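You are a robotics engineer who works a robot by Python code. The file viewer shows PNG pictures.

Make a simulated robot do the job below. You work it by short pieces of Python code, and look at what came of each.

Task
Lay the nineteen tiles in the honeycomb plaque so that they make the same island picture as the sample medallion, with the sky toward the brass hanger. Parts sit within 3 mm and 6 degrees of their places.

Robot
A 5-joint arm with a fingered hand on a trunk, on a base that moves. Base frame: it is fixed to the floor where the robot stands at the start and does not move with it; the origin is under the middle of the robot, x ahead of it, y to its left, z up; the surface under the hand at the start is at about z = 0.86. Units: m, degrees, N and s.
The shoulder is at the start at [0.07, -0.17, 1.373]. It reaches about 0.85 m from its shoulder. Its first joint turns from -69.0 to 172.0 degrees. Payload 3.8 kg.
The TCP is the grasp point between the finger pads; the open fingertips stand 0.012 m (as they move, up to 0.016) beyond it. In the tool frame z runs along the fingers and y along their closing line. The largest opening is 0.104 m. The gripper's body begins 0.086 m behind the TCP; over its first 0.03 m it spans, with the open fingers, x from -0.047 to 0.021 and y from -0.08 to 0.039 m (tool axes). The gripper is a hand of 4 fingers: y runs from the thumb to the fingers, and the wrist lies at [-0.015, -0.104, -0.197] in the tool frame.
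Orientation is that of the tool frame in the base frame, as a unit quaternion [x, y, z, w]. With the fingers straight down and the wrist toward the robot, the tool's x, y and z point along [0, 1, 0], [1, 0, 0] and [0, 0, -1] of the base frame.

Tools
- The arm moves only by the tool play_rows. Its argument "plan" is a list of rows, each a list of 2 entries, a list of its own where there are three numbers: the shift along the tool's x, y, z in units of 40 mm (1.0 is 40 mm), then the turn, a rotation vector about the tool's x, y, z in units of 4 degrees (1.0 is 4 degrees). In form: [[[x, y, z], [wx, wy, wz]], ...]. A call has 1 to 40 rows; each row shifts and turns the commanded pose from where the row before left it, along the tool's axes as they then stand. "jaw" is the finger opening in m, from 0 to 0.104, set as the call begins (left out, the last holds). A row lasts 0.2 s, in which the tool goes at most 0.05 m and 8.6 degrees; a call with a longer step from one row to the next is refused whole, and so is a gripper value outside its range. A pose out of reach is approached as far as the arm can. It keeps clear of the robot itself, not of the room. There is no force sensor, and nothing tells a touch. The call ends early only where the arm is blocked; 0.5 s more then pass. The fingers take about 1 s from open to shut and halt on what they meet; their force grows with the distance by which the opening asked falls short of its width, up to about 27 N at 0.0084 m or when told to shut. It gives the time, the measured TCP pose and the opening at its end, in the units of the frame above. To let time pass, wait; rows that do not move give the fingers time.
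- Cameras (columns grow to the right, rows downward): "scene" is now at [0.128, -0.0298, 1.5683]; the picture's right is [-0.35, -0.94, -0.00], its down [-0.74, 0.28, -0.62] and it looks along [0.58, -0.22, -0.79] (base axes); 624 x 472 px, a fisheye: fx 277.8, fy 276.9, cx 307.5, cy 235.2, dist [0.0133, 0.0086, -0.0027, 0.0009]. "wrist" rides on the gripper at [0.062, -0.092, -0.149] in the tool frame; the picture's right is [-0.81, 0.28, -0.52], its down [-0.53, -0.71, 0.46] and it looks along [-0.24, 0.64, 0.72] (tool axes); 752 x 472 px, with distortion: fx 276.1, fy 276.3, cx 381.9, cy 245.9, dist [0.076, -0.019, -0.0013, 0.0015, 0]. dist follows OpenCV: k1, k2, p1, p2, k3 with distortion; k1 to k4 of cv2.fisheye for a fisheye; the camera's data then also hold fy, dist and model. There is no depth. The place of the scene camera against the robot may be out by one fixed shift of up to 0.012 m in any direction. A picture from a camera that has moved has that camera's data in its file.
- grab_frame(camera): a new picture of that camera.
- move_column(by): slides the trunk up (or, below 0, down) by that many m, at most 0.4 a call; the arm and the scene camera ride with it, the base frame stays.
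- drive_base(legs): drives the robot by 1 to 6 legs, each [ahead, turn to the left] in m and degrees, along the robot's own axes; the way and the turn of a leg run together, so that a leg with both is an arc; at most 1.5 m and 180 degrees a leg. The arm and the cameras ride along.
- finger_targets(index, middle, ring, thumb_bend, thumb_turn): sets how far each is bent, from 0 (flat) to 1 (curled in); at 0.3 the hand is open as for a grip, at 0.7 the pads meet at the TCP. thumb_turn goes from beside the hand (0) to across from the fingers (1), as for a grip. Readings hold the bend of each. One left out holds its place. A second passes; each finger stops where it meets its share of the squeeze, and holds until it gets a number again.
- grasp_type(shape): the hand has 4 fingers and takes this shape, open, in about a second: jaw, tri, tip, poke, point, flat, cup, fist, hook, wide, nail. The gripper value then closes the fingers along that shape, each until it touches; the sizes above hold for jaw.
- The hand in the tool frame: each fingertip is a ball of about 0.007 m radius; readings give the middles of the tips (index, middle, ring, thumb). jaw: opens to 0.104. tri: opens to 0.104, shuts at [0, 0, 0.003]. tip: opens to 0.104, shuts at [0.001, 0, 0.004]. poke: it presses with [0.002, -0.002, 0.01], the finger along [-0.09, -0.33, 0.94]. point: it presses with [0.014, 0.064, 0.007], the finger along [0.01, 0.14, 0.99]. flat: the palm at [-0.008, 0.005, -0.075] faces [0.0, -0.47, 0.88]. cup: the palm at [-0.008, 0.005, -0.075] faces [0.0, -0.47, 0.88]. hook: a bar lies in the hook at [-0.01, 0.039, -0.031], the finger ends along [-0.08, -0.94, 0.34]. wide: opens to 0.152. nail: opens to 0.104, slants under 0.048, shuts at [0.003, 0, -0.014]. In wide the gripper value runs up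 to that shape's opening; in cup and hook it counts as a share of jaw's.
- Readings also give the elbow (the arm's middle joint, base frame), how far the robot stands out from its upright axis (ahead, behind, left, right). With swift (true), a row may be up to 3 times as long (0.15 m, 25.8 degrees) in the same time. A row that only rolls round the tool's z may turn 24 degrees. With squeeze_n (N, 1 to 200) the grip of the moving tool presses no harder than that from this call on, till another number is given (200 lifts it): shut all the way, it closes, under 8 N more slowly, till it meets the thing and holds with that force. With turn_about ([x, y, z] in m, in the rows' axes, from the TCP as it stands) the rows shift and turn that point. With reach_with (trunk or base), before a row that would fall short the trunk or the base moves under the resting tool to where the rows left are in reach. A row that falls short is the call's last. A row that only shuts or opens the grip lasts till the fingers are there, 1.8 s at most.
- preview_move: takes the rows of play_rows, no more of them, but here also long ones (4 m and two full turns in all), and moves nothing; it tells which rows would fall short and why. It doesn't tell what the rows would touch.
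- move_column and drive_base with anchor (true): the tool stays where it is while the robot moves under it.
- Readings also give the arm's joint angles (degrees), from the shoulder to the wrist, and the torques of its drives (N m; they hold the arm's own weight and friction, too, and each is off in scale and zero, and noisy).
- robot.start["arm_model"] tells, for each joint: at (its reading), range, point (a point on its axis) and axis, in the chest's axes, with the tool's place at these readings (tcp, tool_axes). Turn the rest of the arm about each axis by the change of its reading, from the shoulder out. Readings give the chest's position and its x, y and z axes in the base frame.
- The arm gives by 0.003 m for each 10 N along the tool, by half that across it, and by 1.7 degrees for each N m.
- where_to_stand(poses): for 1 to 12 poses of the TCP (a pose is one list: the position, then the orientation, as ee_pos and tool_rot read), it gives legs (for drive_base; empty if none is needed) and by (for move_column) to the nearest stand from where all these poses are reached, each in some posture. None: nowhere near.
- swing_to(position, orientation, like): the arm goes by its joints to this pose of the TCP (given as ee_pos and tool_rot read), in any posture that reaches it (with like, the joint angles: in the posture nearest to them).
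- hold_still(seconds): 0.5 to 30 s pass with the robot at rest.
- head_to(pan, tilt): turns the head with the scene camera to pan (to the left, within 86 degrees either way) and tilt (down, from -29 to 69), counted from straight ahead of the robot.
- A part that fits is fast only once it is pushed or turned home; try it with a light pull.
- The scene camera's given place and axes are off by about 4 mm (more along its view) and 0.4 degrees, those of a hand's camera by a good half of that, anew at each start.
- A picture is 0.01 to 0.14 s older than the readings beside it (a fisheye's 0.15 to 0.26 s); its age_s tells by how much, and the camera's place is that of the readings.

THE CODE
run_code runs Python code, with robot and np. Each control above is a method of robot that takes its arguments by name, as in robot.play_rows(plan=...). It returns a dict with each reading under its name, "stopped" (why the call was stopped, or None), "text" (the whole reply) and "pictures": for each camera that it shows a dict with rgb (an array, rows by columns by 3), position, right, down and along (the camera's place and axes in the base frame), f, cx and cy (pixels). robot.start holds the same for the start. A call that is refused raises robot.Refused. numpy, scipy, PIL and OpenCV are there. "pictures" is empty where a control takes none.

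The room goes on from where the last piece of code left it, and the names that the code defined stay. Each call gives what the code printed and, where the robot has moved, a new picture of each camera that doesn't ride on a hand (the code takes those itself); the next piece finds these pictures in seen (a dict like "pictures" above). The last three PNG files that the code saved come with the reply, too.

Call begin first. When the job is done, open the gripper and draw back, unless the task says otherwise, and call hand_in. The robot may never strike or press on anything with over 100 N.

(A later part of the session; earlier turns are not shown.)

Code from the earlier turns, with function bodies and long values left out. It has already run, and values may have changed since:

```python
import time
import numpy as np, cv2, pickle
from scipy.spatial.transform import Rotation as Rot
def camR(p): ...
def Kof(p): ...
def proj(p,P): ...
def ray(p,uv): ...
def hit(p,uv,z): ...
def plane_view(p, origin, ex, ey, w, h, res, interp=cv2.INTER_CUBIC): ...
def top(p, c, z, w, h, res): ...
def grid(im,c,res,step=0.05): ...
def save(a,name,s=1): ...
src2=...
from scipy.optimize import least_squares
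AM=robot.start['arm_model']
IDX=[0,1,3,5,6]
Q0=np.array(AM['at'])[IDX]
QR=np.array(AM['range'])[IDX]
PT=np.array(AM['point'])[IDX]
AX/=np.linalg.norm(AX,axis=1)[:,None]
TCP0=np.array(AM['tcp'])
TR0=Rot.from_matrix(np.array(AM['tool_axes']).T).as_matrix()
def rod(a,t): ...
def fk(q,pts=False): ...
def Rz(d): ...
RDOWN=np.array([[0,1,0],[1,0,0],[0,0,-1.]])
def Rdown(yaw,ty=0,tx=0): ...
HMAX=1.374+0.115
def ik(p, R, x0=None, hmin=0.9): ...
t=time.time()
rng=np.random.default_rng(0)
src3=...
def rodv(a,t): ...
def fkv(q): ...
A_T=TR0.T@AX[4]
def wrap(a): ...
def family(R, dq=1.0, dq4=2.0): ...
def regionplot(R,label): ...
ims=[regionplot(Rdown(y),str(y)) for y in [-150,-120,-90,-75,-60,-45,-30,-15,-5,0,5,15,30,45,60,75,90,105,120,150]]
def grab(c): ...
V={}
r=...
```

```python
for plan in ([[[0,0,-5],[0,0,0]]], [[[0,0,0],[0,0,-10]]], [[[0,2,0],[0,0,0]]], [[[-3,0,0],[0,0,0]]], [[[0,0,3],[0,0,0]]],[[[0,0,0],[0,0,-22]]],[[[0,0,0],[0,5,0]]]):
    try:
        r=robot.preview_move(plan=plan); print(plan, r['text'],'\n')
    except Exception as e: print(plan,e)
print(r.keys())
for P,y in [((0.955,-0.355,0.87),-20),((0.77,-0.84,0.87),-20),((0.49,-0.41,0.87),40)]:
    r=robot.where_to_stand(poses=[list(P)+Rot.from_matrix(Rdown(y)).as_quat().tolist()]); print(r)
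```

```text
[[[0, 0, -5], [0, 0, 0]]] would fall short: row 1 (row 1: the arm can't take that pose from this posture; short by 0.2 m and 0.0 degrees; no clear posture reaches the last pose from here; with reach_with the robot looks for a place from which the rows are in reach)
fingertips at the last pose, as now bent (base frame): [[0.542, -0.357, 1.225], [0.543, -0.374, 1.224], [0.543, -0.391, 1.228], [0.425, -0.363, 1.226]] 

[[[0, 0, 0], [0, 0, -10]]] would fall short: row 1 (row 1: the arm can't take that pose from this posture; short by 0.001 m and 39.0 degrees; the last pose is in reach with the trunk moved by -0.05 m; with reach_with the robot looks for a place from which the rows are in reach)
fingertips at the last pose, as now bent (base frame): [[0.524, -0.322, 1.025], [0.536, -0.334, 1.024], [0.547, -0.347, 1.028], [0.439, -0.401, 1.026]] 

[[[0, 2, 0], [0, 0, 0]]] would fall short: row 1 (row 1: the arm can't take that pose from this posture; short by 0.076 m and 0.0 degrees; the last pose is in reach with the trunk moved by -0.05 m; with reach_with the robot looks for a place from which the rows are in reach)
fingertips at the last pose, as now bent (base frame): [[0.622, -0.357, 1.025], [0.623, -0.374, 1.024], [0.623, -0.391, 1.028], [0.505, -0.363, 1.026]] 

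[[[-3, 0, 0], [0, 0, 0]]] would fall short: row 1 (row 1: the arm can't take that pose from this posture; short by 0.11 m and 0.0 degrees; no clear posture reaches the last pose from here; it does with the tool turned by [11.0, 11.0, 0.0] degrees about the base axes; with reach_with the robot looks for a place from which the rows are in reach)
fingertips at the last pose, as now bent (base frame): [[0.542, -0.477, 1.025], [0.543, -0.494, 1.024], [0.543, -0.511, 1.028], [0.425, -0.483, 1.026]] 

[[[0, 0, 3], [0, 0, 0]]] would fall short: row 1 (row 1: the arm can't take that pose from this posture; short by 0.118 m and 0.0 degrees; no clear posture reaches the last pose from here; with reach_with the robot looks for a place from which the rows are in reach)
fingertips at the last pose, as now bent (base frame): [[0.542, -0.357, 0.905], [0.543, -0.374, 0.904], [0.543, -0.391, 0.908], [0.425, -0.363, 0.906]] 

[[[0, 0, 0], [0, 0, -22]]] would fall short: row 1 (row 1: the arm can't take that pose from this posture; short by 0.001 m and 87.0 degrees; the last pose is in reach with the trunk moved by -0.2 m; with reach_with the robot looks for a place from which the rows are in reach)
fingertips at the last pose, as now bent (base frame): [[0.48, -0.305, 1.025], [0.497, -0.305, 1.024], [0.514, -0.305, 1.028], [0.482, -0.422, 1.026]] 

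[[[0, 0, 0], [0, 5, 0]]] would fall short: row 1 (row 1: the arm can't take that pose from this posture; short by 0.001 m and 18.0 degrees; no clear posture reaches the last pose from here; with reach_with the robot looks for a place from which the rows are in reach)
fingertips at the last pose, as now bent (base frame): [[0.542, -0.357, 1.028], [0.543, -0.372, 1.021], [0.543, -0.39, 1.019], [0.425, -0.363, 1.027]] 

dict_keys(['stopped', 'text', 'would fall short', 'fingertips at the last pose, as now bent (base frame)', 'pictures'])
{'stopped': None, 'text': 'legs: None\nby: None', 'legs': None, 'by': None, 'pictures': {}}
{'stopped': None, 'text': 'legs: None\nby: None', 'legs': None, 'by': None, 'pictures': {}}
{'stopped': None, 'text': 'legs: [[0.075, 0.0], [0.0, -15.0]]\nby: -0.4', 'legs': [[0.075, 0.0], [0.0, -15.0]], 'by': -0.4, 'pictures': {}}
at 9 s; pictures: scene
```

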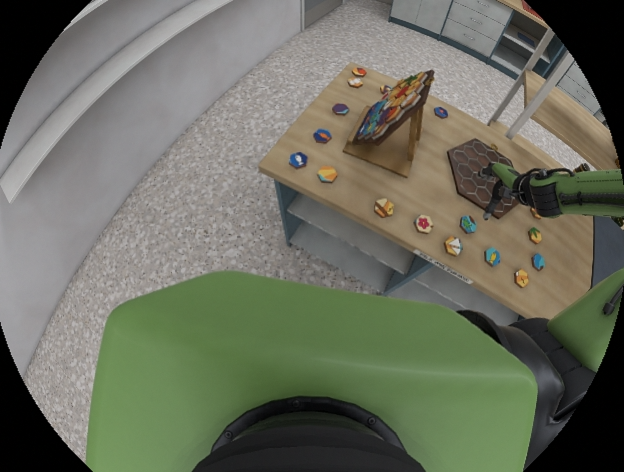

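```python
def show(r):
    print('t',r['time_s'],'stop',r['stopped'],'pos',r['ee_pos'],'rot',r['tool_rot'],'q',[r['joint angles'][i] for i in IDX],'chest',r['chest position'],'base',r['robot x, y, heading'],'open',r['opening'])
for plan in ([[[0,0,-0.25],[0,0,0]]], [[[0,0,-0.25],[0,0,0]]]*8, [[[0,0.25,0],[0,0,0]]]*8):
    r=robot.preview_move(plan=plan); print(r['text'],'\n')
r=robot.play_rows(plan=[[[0,0,-0.25],[0,0,0]]]*2); show(r); print(r['text'])
r=robot.play_rows(plan=[[[0,0,-0.25],[0,0,0]]]*6); show(r); print(r['text'])
```

```text
would fall short: row 1 (row 1: the arm can't take that pose from this posture; short by 0.009 m and 0.0 degrees; no clear posture reaches the last pose from here; with reach_with the robot looks for a place from which the rows are in reach)
fingertips at the last pose, as now bent (base frame): [[0.542, -0.357, 1.035], [0.543, -0.374, 1.034], [0.543, -0.391, 1.038], [0.425, -0.363, 1.036]] 

would fall short: row 1, 2, 3, 4, 5, 6, 7, 8 (row 1: the arm can't take that pose from this posture; short by 0.009 m and 0.0 degrees; no clear posture reaches the last pose from here; with reach_with the robot looks for a place from which the rows are in reach)
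fingertips at the last pose, as now bent (base frame): [[0.542, -0.357, 1.105], [0.543, -0.374, 1.104], [0.543, -0.391, 1.108], [0.425, -0.363, 1.106]] 

would fall short: row 2, 3, 5, 7 (row 2: the arm can't take that pose from this posture; short by 0.011 m and 0.0 degrees; the last pose is in reach with the trunk moved by -0.05 m; with reach_with the robot looks for a place from which the rows are in reach)
fingertips at the last pose, as now bent (base frame): [[0.622, -0.357, 1.025], [0.623, -0.374, 1.024], [0.623, -0.391, 1.028], [0.505, -0.363, 1.026]] 

t 9.6 stop None pos [0.4837, -0.3633, 1.0275] rot [0.708, 0.707, 0.001, -0.001] q [-52.8, 127.1, 111.9, -21.8, 127.1] chest [-0.0004, -0.0004, 1.374] base [0.0022, 0.0025, 0.1] open 0.1037
time_s: 9.6
ee_pos: [0.4837, -0.3633, 1.0275]
tool_rot: [0.708, 0.707, 0.001, -0.001]
opening: 0.1037
shape: jaw
bend: [0.3, 0.3, 0.3, 0.3, 0.97]
fingertips: [[0.0061, 0.0578, 0.0032], [-0.0115, 0.0584, 0.0048], [-0.0284, 0.0592, -0.0008], [-0.0002, -0.0592, 0.0017]]
joint angles: [-52.8, 127.1, 0.0, 111.9, 0.0, -21.8, 127.1]
joint torques: [11.7, 6.19, 0.52, -0.83, 0.02, -0.45, 0.03]
elbow: [0.2539, -0.4404, 1.4721]
out of reach, approached as far as the arm can: row 1 (row 1: the arm can't take that pose from this posture; short by 0.008 m and 0.0 degrees)
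joints allow a turn about the tool's z of: [0.0, 0.0]
trunk travel left (down, up): [-0.825, 0.115]
robot x, y, heading: [0.0022, 0.0025, 0.1]
stands out: [0.56, 0.272, 0.309, 0.517]
chest position: [-0.0004, -0.0004, 1.374]
chest axes: [[1.0, 0.0, 0.0], [0.0, 1.0, 0.0003], [0.0, -0.0003, 1.0]]
head pan, tilt: [9.9, 68.8]
t 10.3 stop None pos [0.4855, -0.3627, 1.0314] rot [0.707, 0.707, 0.003, 0.001] q [-52.6, 127.1, 111.8, -21.6, 127.1] chest [-0.0004, -0.0003, 1.374] base [0.0022, 0.0025, 0.1] open 0.1037
time_s: 10.3
ee_pos: [0.4855, -0.3627, 1.0314]
tool_rot: [0.707, 0.707, 0.003, 0.001]
opening: 0.1037
shape: jaw
bend: [0.3, 0.3, 0.3, 0.3, 0.97]
fingertips: [[0.0061, 0.0578, 0.0032], [-0.0115, 0.0584, 0.0048], [-0.0284, 0.0592, -0.0008], [-0.0002, -0.0592, 0.0017]]
joint angles: [-52.6, 127.1, 0.0, 111.8, 0.0, -21.6, 127.1]
joint torques: [11.4, 5.44, 0.45, -1.15, -0.02, -0.29, -0.01]
elbow: [0.2511, -0.4426, 1.4774]
out of reach, approached as far as the arm can: row 1 (row 1: the arm can't take that pose from this posture; short by 0.009 m and 0.0 degrees)
joints allow a turn about the tool's z of: [0.0, 0.0]
trunk travel left (down, up): [-0.825, 0.115]
robot x, y, heading: [0.0022, 0.0025, 0.1]
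stands out: [0.561, 0.272, 0.309, 0.517]
chest position: [-0.0004, -0.0003, 1.374]
chest axes: [[1.0, 0.0, 0.0], [0.0, 1.0, 0.0002], [0.0, -0.0002, 1.0]]
head pan, tilt: [9.9, 68.8]
at 10 s; pictures: scene
```

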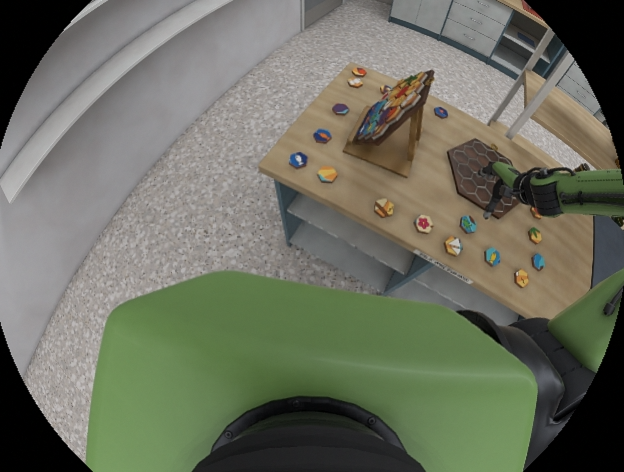

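```python
src4=r'''
LOG=globals().get('LOG',[]); ST=globals().get('ST',None)
def upd(r):
    global ST
    if 'ee_pos' in r:
        ST={k:v for k,v in r.items() if k!='pictures'}; LOG.append(ST)
    if r.get('stopped'): print('STOPPED',r['stopped'])
    for l in r['text'].split('\n'):
        if 'reach' in l or 'block' in l or 'bump' in l: print('!!',l)
    return r
def qnow(s=None): return np.array((s or ST)['joint angles'])[IDX]
def tool(s=None):
    s=s or ST; return np.array(s['ee_pos']),Rot.from_quat(s['tool_rot']).as_matrix()
def chest(s=None):
    s=s or ST; return np.array(s['chest position']),Rot.from_matrix(np.array(s['chest axes']).T).as_matrix()
def fkw(q,s=None):
    c,C=chest(s); p,R=fk(q); return c+C@p,C@R
def rows_of(poses):
    rows=[]
    for (p0,R0),(p1,R1) in zip(poses[:-1],poses[1:]):
        rows.append([(R0.T@(p1-p0)/0.04).tolist(),(np.degrees(Rot.from_matrix(R0.T@R1).as_rotvec())/4).tolist()])
    return rows
def goq(q,vs=0.03,ws=5.0,**kw):
    q0=qnow(); q=np.array(q,float)
    S=np.linspace(0,1,41); F=[fk(q0+(q-q0)*s) for s in S]
    d=max(np.linalg.norm(a[0]-b[0]) for a,b in zip(F[:-1],F[1:]))*40
    w=max(np.degrees(Rot.from_matrix(a[1].T@b[1]).magnitude()) for a,b in zip(F[:-1],F[1:]))*40
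    n=int(np.ceil(max(d/vs,w/ws,np.abs(q-q0).max()/7,1)))
    rows=rows_of([fk(q0+(q-q0)*s) for s in np.linspace(0,1,n+1)])
    for i in range(0,len(rows),40): r=upd(robot.play_rows(plan=rows[i:i+40],**kw))
    return r
def column(by):
    while abs(by)>1e-5:
        d=float(np.clip(by,-0.4,0.4)); r=upd(robot.move_column(by=d)); by-=d
        if r['stopped']: break
    return ST
def grab(c): return robot.grab_frame(camera=c)['pictures'][c]
def yaw_of(R): return np.degrees(np.arctan2(R[1,1],R[0,1]))
def show(r=None):
    r=r or ST; p,R=tool(r)
    print('t',r['time_s'],'pos',r['ee_pos'],'yaw %.1f'%yaw_of(R),'z',np.round(R[:,2],3),'q',qnow(r),'chest',r['chest position'],'base',r['robot x, y, heading'],'open',r['opening'])
def ik5(xy,R,q0,C=np.eye(3),c=np.zeros(3)):
    def f(q):
        pp,RR=fk(q); pp=c+C@pp
        return np.r_[(pp[:2]-np.array(xy)[:2])*1000,np.degrees(Rot.from_matrix(C@RR@R.T).as_rotvec())*3]
    s=least_squares(f,np.clip(q0,QR[:,0]+.01,QR[:,1]-.01),bounds=(QR[:,0],QR[:,1]),max_nfev=50)
    return s.x,np.linalg.norm(s.fun)
'''
open('h4.py','w').write(src4); exec(src4)
upd(r); show()
column(0.1); show()
c,C=chest()
for xy,y in [((0.484,-0.42),20),((0.5,-0.45),40),((0.45,-0.5),0)]:
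    q,e=ik5(xy,Rdown(y),qnow(),C,c); print(q,e,fkw(q)[0])
    goq(q); show(); p,R=tool(); pp,RR=fkw(qnow()); print('model err',(p-pp)*1000,np.degrees(Rot.from_matrix(R@RR.T).as_rotvec()))
    save(grab('wrist')['rgb'],'w%d.png'%y)
```

```text
!! out of reach, approached as far as the arm can: row 1 (row 1: the arm can't take that pose from this posture; short by 0.009 m and 0.0 degrees)
t 10.3 pos [0.4855, -0.3627, 1.0314] yaw -0.0 z [ 0.006  0.003 -1.   ] q [-52.6 127.1 111.8 -21.6 127.1] chest [-0.0004, -0.0003, 1.374] base [0.0022, 0.0025, 0.1] open 0.1037
t 12.0 pos [0.484, -0.3633, 1.1307] yaw -0.0 z [ 0.008  0.003 -1.   ] q [-52.4 126.7 112.  -21.6 126.8] chest [-0.0003, -0.0003, 1.4732] base [0.0022, 0.0025, 0.1] open 0.1037
[-48.6342 116.7079  96.6377   6.6672 101.1203] 3.147120291977892e-11 [ 0.484  -0.42    1.1395]
t 13.4 pos [0.4839, -0.4211, 1.1415] yaw 20.2 z [ 0.002 -0.004 -1.   ] q [-48.6 116.8  96.7   6.5 100.8] chest [0.0, -0.0008, 1.4741] base [0.0022, 0.0025, 0.1] open 0.1037
model err [-1.115  -0.4709  0.5616] [ 0.0871  0.0422 -0.059 ]
[-46.0754 119.8797  80.7846  35.6921  88.8577] 1.1588285029033485e-11 [ 0.5004 -0.4505  1.2005]
t 15.0 pos [0.5004, -0.4517, 1.1993] yaw 39.8 z [-0.002 -0.004 -1.   ] q [-46.3 119.9  80.7  35.5  89. ] chest [0.0003, -0.0003, 1.474] base [0.0022, 0.0025, 0.1] open 0.1037
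model err [ 0.0382 -0.5947  0.3345] [-0.0688 -0.0387  0.1069]
[-53.0043 107.5206  91.3812  -1.3956 107.5103] 1.2518087156289886e-13 [ 0.4506 -0.5001  1.0918]
t 17.2 pos [0.4512, -0.4967, 1.091] yaw -0.2 z [-0.003  0.008 -1.   ] q [-53.  107.7  91.5  -1.1 108.1] chest [0.0004, -0.0003, 1.474] base [0.0022, 0.0025, 0.1] open 0.1037
model err [ 0.1354  0.7773 -1.2829] [-0.0528  0.0395 -0.0715]
at 17 s; pictures: scene, w20.png, w40.png, w0.png
```

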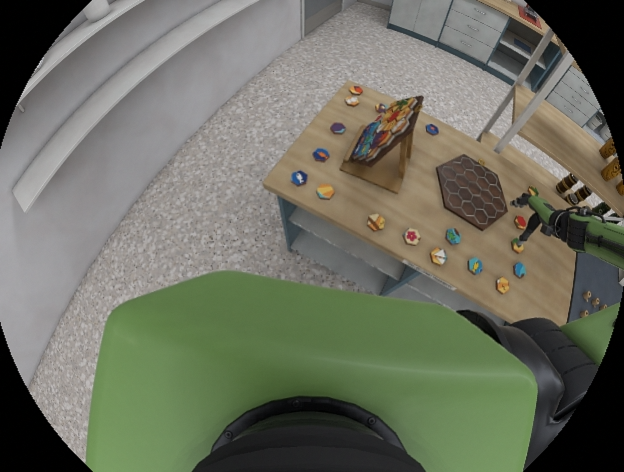

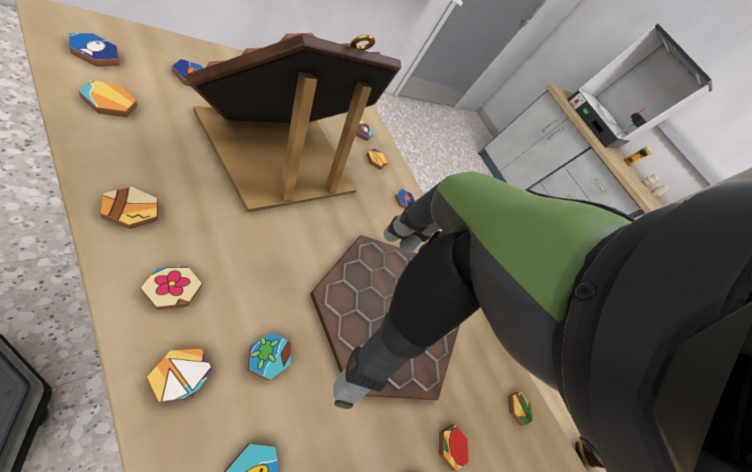

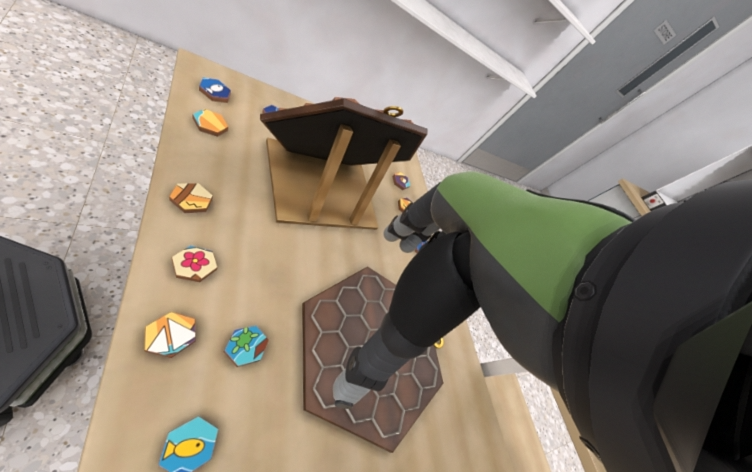

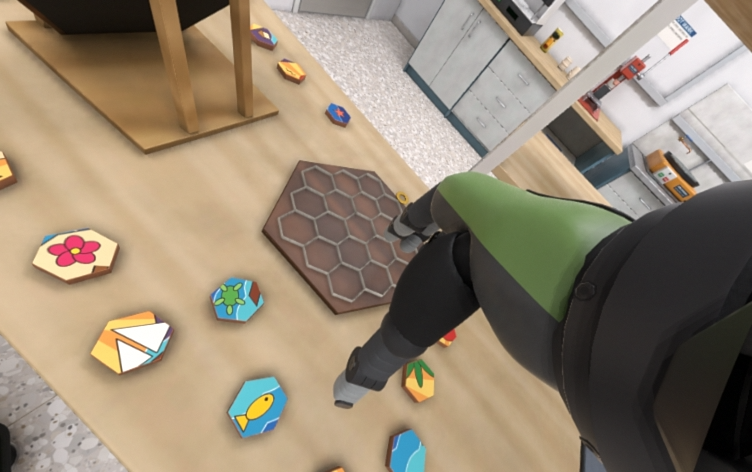

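```python
VIEWS=[]
def snap(tag=''):
    p=grab('wrist'); p['st']=ST; p['tag']=tag; VIEWS.append(p); return p
def pose_to(xy,R,z,zsafe=0.95):
    c,C=chest(); q,e=ik5(xy,R,qnow(),C,c)
    if e>0.5: print('no ik',xy,e); return False
    q0=qnow(); zs=np.array([fkw(q0+(q-q0)*s)[0][2] for s in np.linspace(0,1,11)])
    up=max(0,min(zsafe,z)-zs.min())
    if c[2]+up>HMAX: print('too high'); return False
    if up>0.001: column(up)
    goq(q)
    dz=min(z-ST['ee_pos'][2],HMAX-0.002-ST['chest position'][2])
    column(dz); robot.hold_still(seconds=0.5); upd(robot.hold_still(seconds=0.5)); return True
upd(robot.hold_still(seconds=0.5)); snap()
for xy,y,z in [((0.55,-0.58),0,1.05),((0.58,-0.58),5,0.96),((0.56,-0.6),25,0.98),((0.5,-0.6),45,1.02),((0.46,-0.55),20,0.95),((0.5,-0.45),65,1.05),((0.52,-0.42),35,0.96),((0.55,-0.45),-10,0.95),((0.45,-0.7),0,1.0)]:
    if pose_to(xy,Rdown(y),z): show(); snap()
ims=[v['rgb'] for v in VIEWS]
while len(ims)<12: ims.append(ims[0]*0)
for k in range(3): save(np.vstack([np.hstack(ims[4*k:4*k+2]),np.hstack(ims[4*k+2:4*k+4])]),'abc'[k]+'.png')
```

```text
t 23.5 pos [0.5497, -0.58, 1.0496] yaw -0.1 z [-0.001 -0.001 -1.   ] q [-53.  122.7  60.5  29.5 122.8] chest [-0.0003, -0.0012, 1.2923] base [0.0022, 0.0025, 0.1] open 0.1038
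t 28.4 pos [0.5813, -0.5777, 0.9596] yaw 5.3 z [ 0.001  0.001 -1.   ] q [-50.5 129.4  45.1  49.  125.4] chest [0.0006, -0.0006, 1.0917] base [0.0022, 0.0025, 0.1] open 0.1038
no ik (0.56, -0.6) 21.18942856230682
no ik (0.5, -0.6) 17.750976454796252
t 35.0 pos [0.4586, -0.55, 0.9514] yaw 20.0 z [ 0.003 -0.002 -1.   ] q [-50.5 108.5  72.2  30.4  92.6] chest [-0.0005, -0.0018, 1.28] base [0.0022, 0.0025, 0.1] open 0.1038
t 40.0 pos [0.5006, -0.4473, 1.0492] yaw 65.0 z [-0.002 -0.002 -1.   ] q [-43.1 127.2  67.4  65.6  76.2] chest [0.0005, -0.0015, 1.2286] base [0.0022, 0.0025, 0.1] open 0.1038
t 43.5 pos [0.5205, -0.4204, 0.9614] yaw 34.8 z [-0.    -0.004 -1.   ] q [-44.2 123.8  86.5  27.8  97.1] chest [0.0005, -0.001, 1.2217] base [0.0022, 0.0025, 0.1] open 0.1038
t 48.9 pos [0.5488, -0.4514, 0.9496] yaw -9.7 z [ 0.001 -0.004 -1.   ] q [-58.7 131.8  89.5  -7.6 139.7] chest [-0.0009, -0.0006, 1.2851] base [0.0022, 0.0025, 0.1] open 0.1038
t 54.1 pos [0.4497, -0.6992, 1.0003] yaw -0.1 z [ 0.     0.003 -1.   ] q [-53.1 111.5  36.   54.1 111.8] chest [-0.0005, -0.0005, 1.2061] base [0.0022, 0.0025, 0.1] open 0.1038
at 54 s; pictures: scene, a.png, b.png, c.png
```

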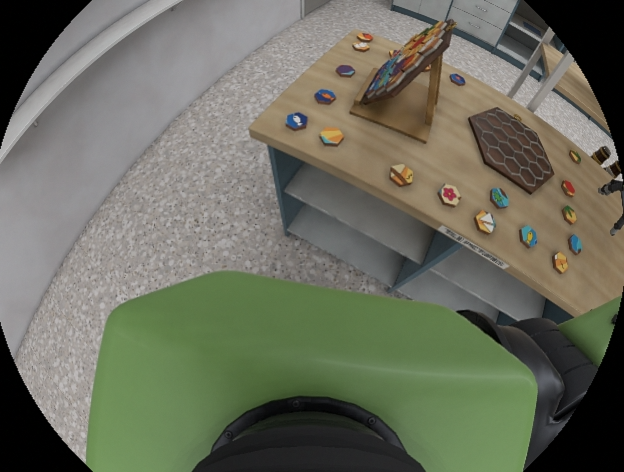

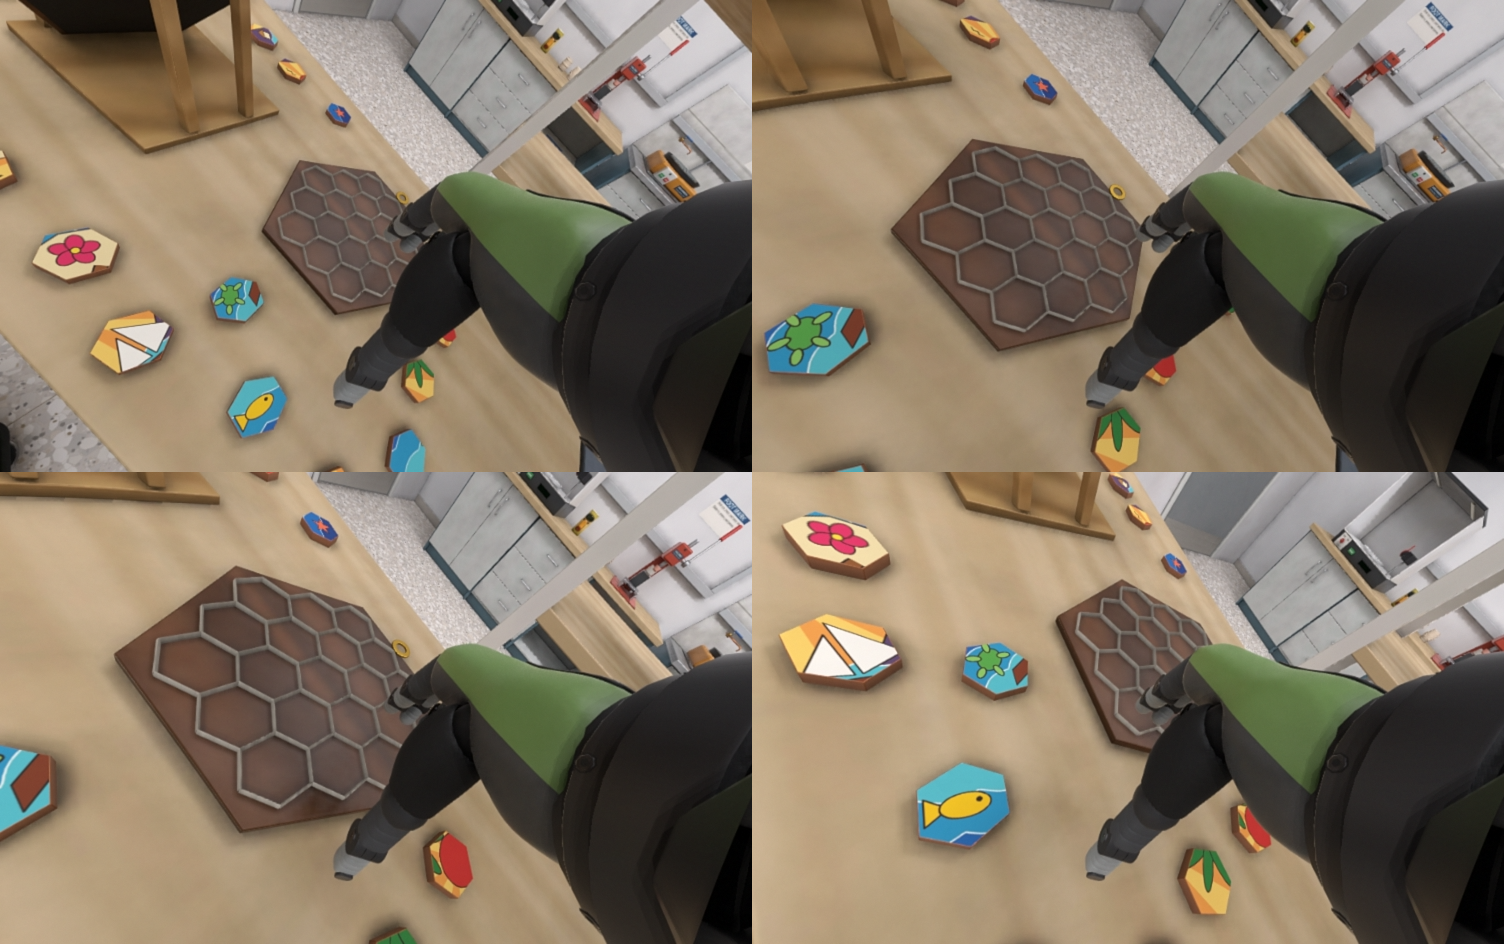

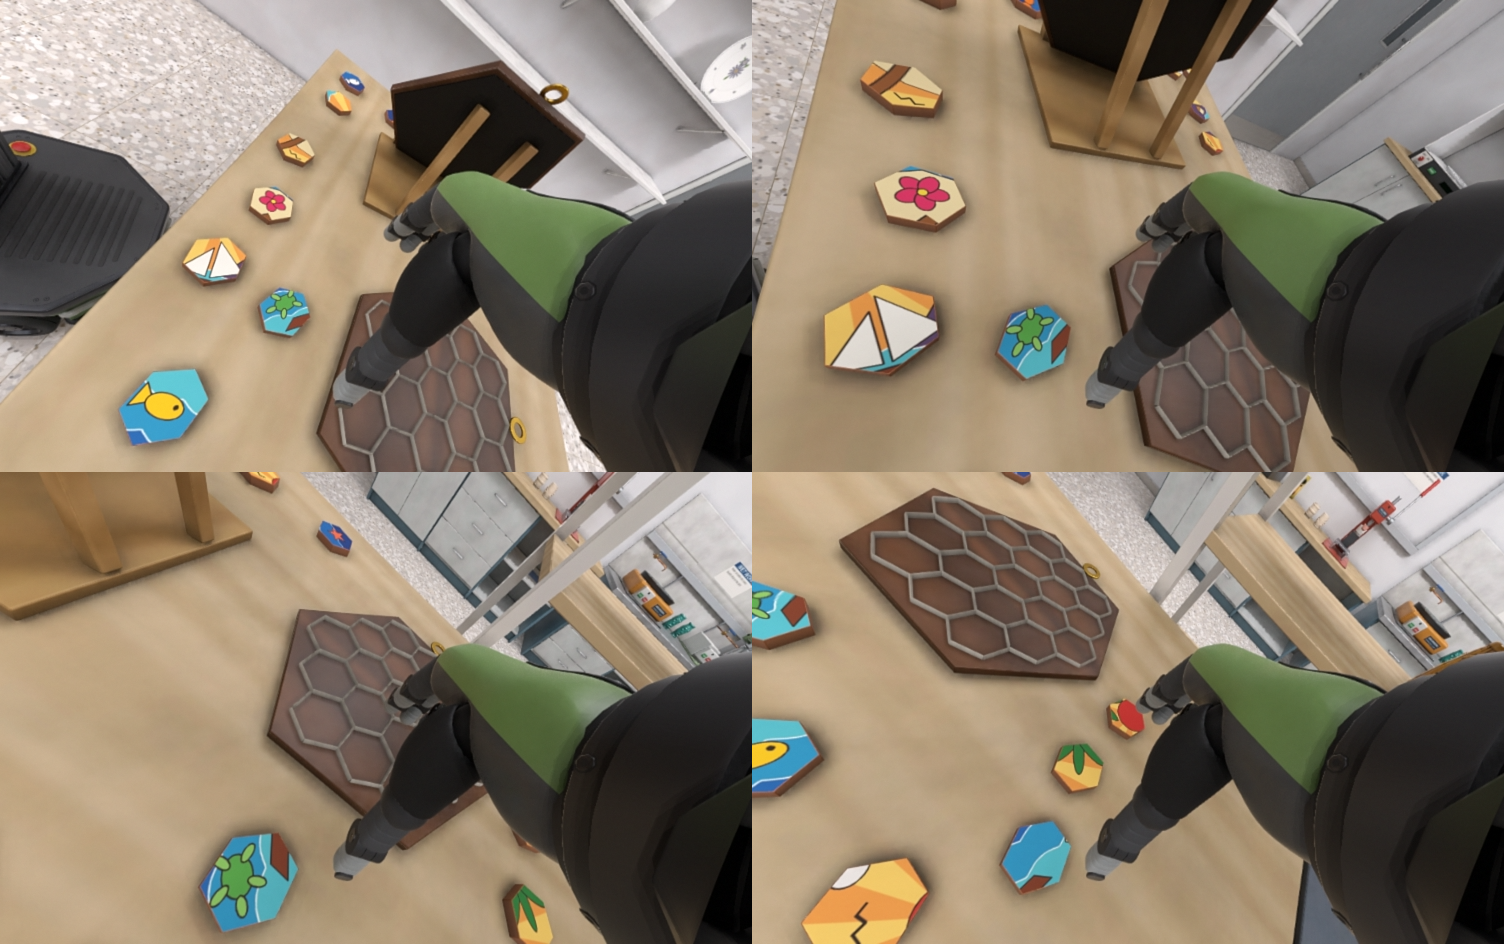

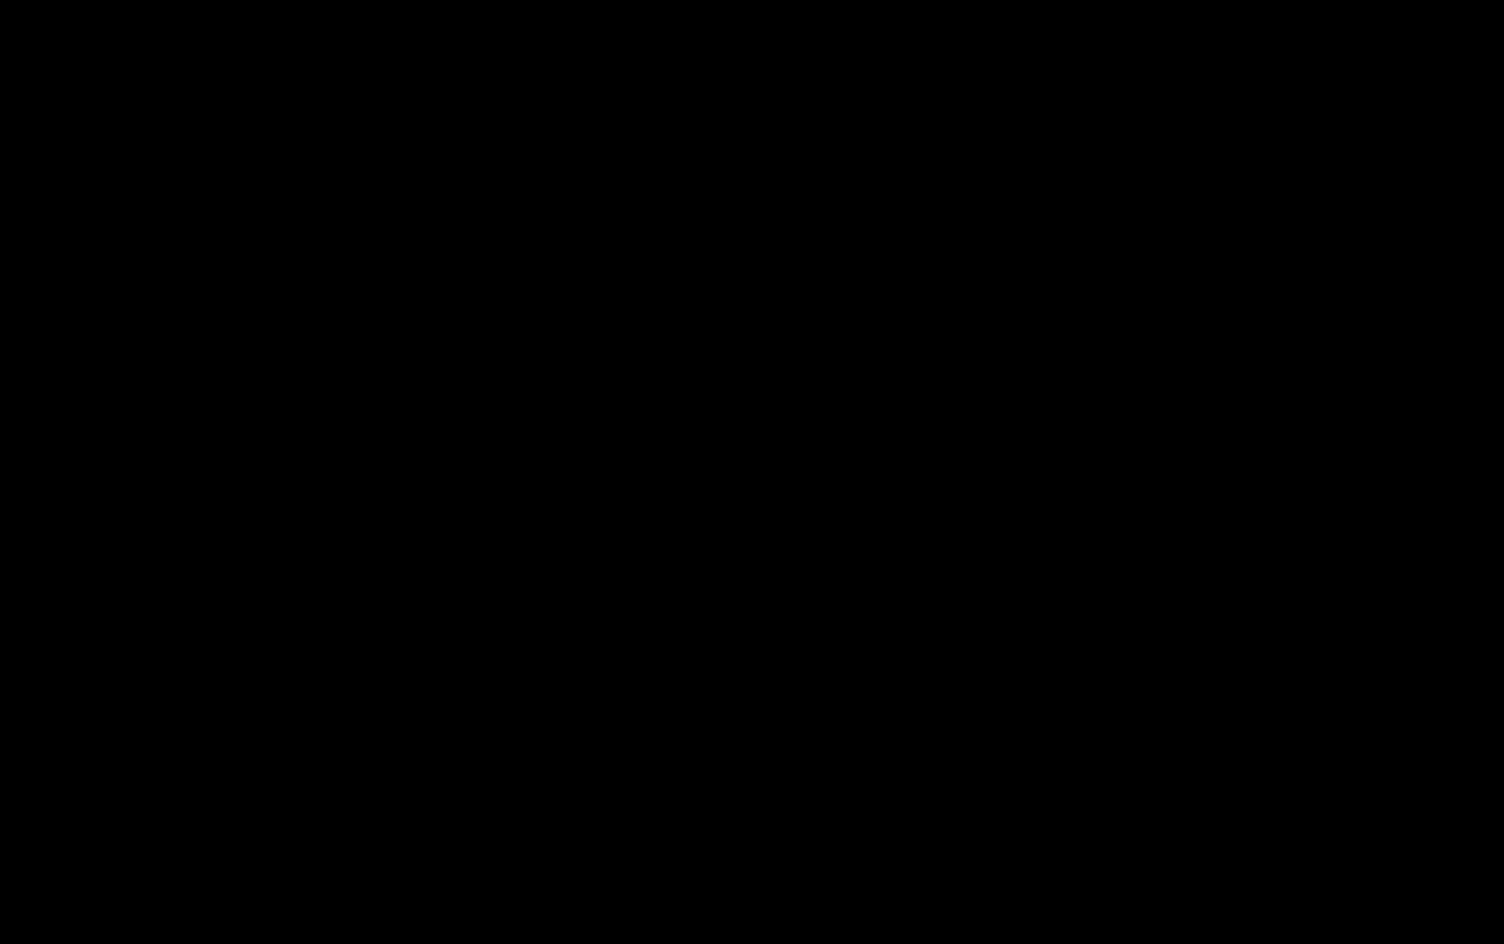

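```python
c0=(0.70,-0.51)
ims=[np.array(grid(top(VIEWS[i],c0,0.872,760,760,0.0005),c0,0.0005,0.02)) for i in (1,2,4,7)]
save(np.vstack([np.hstack(ims[:2]),np.hstack(ims[2:])]),'a.png')
save(VIEWS[2]['rgb'][80:370,100:420],'b.png',4)
save(VIEWS[3]['rgb'][20:240,10:300],'c.png',4)
```

```text
at 54 s; pictures: a.png, b.png, c.png
```

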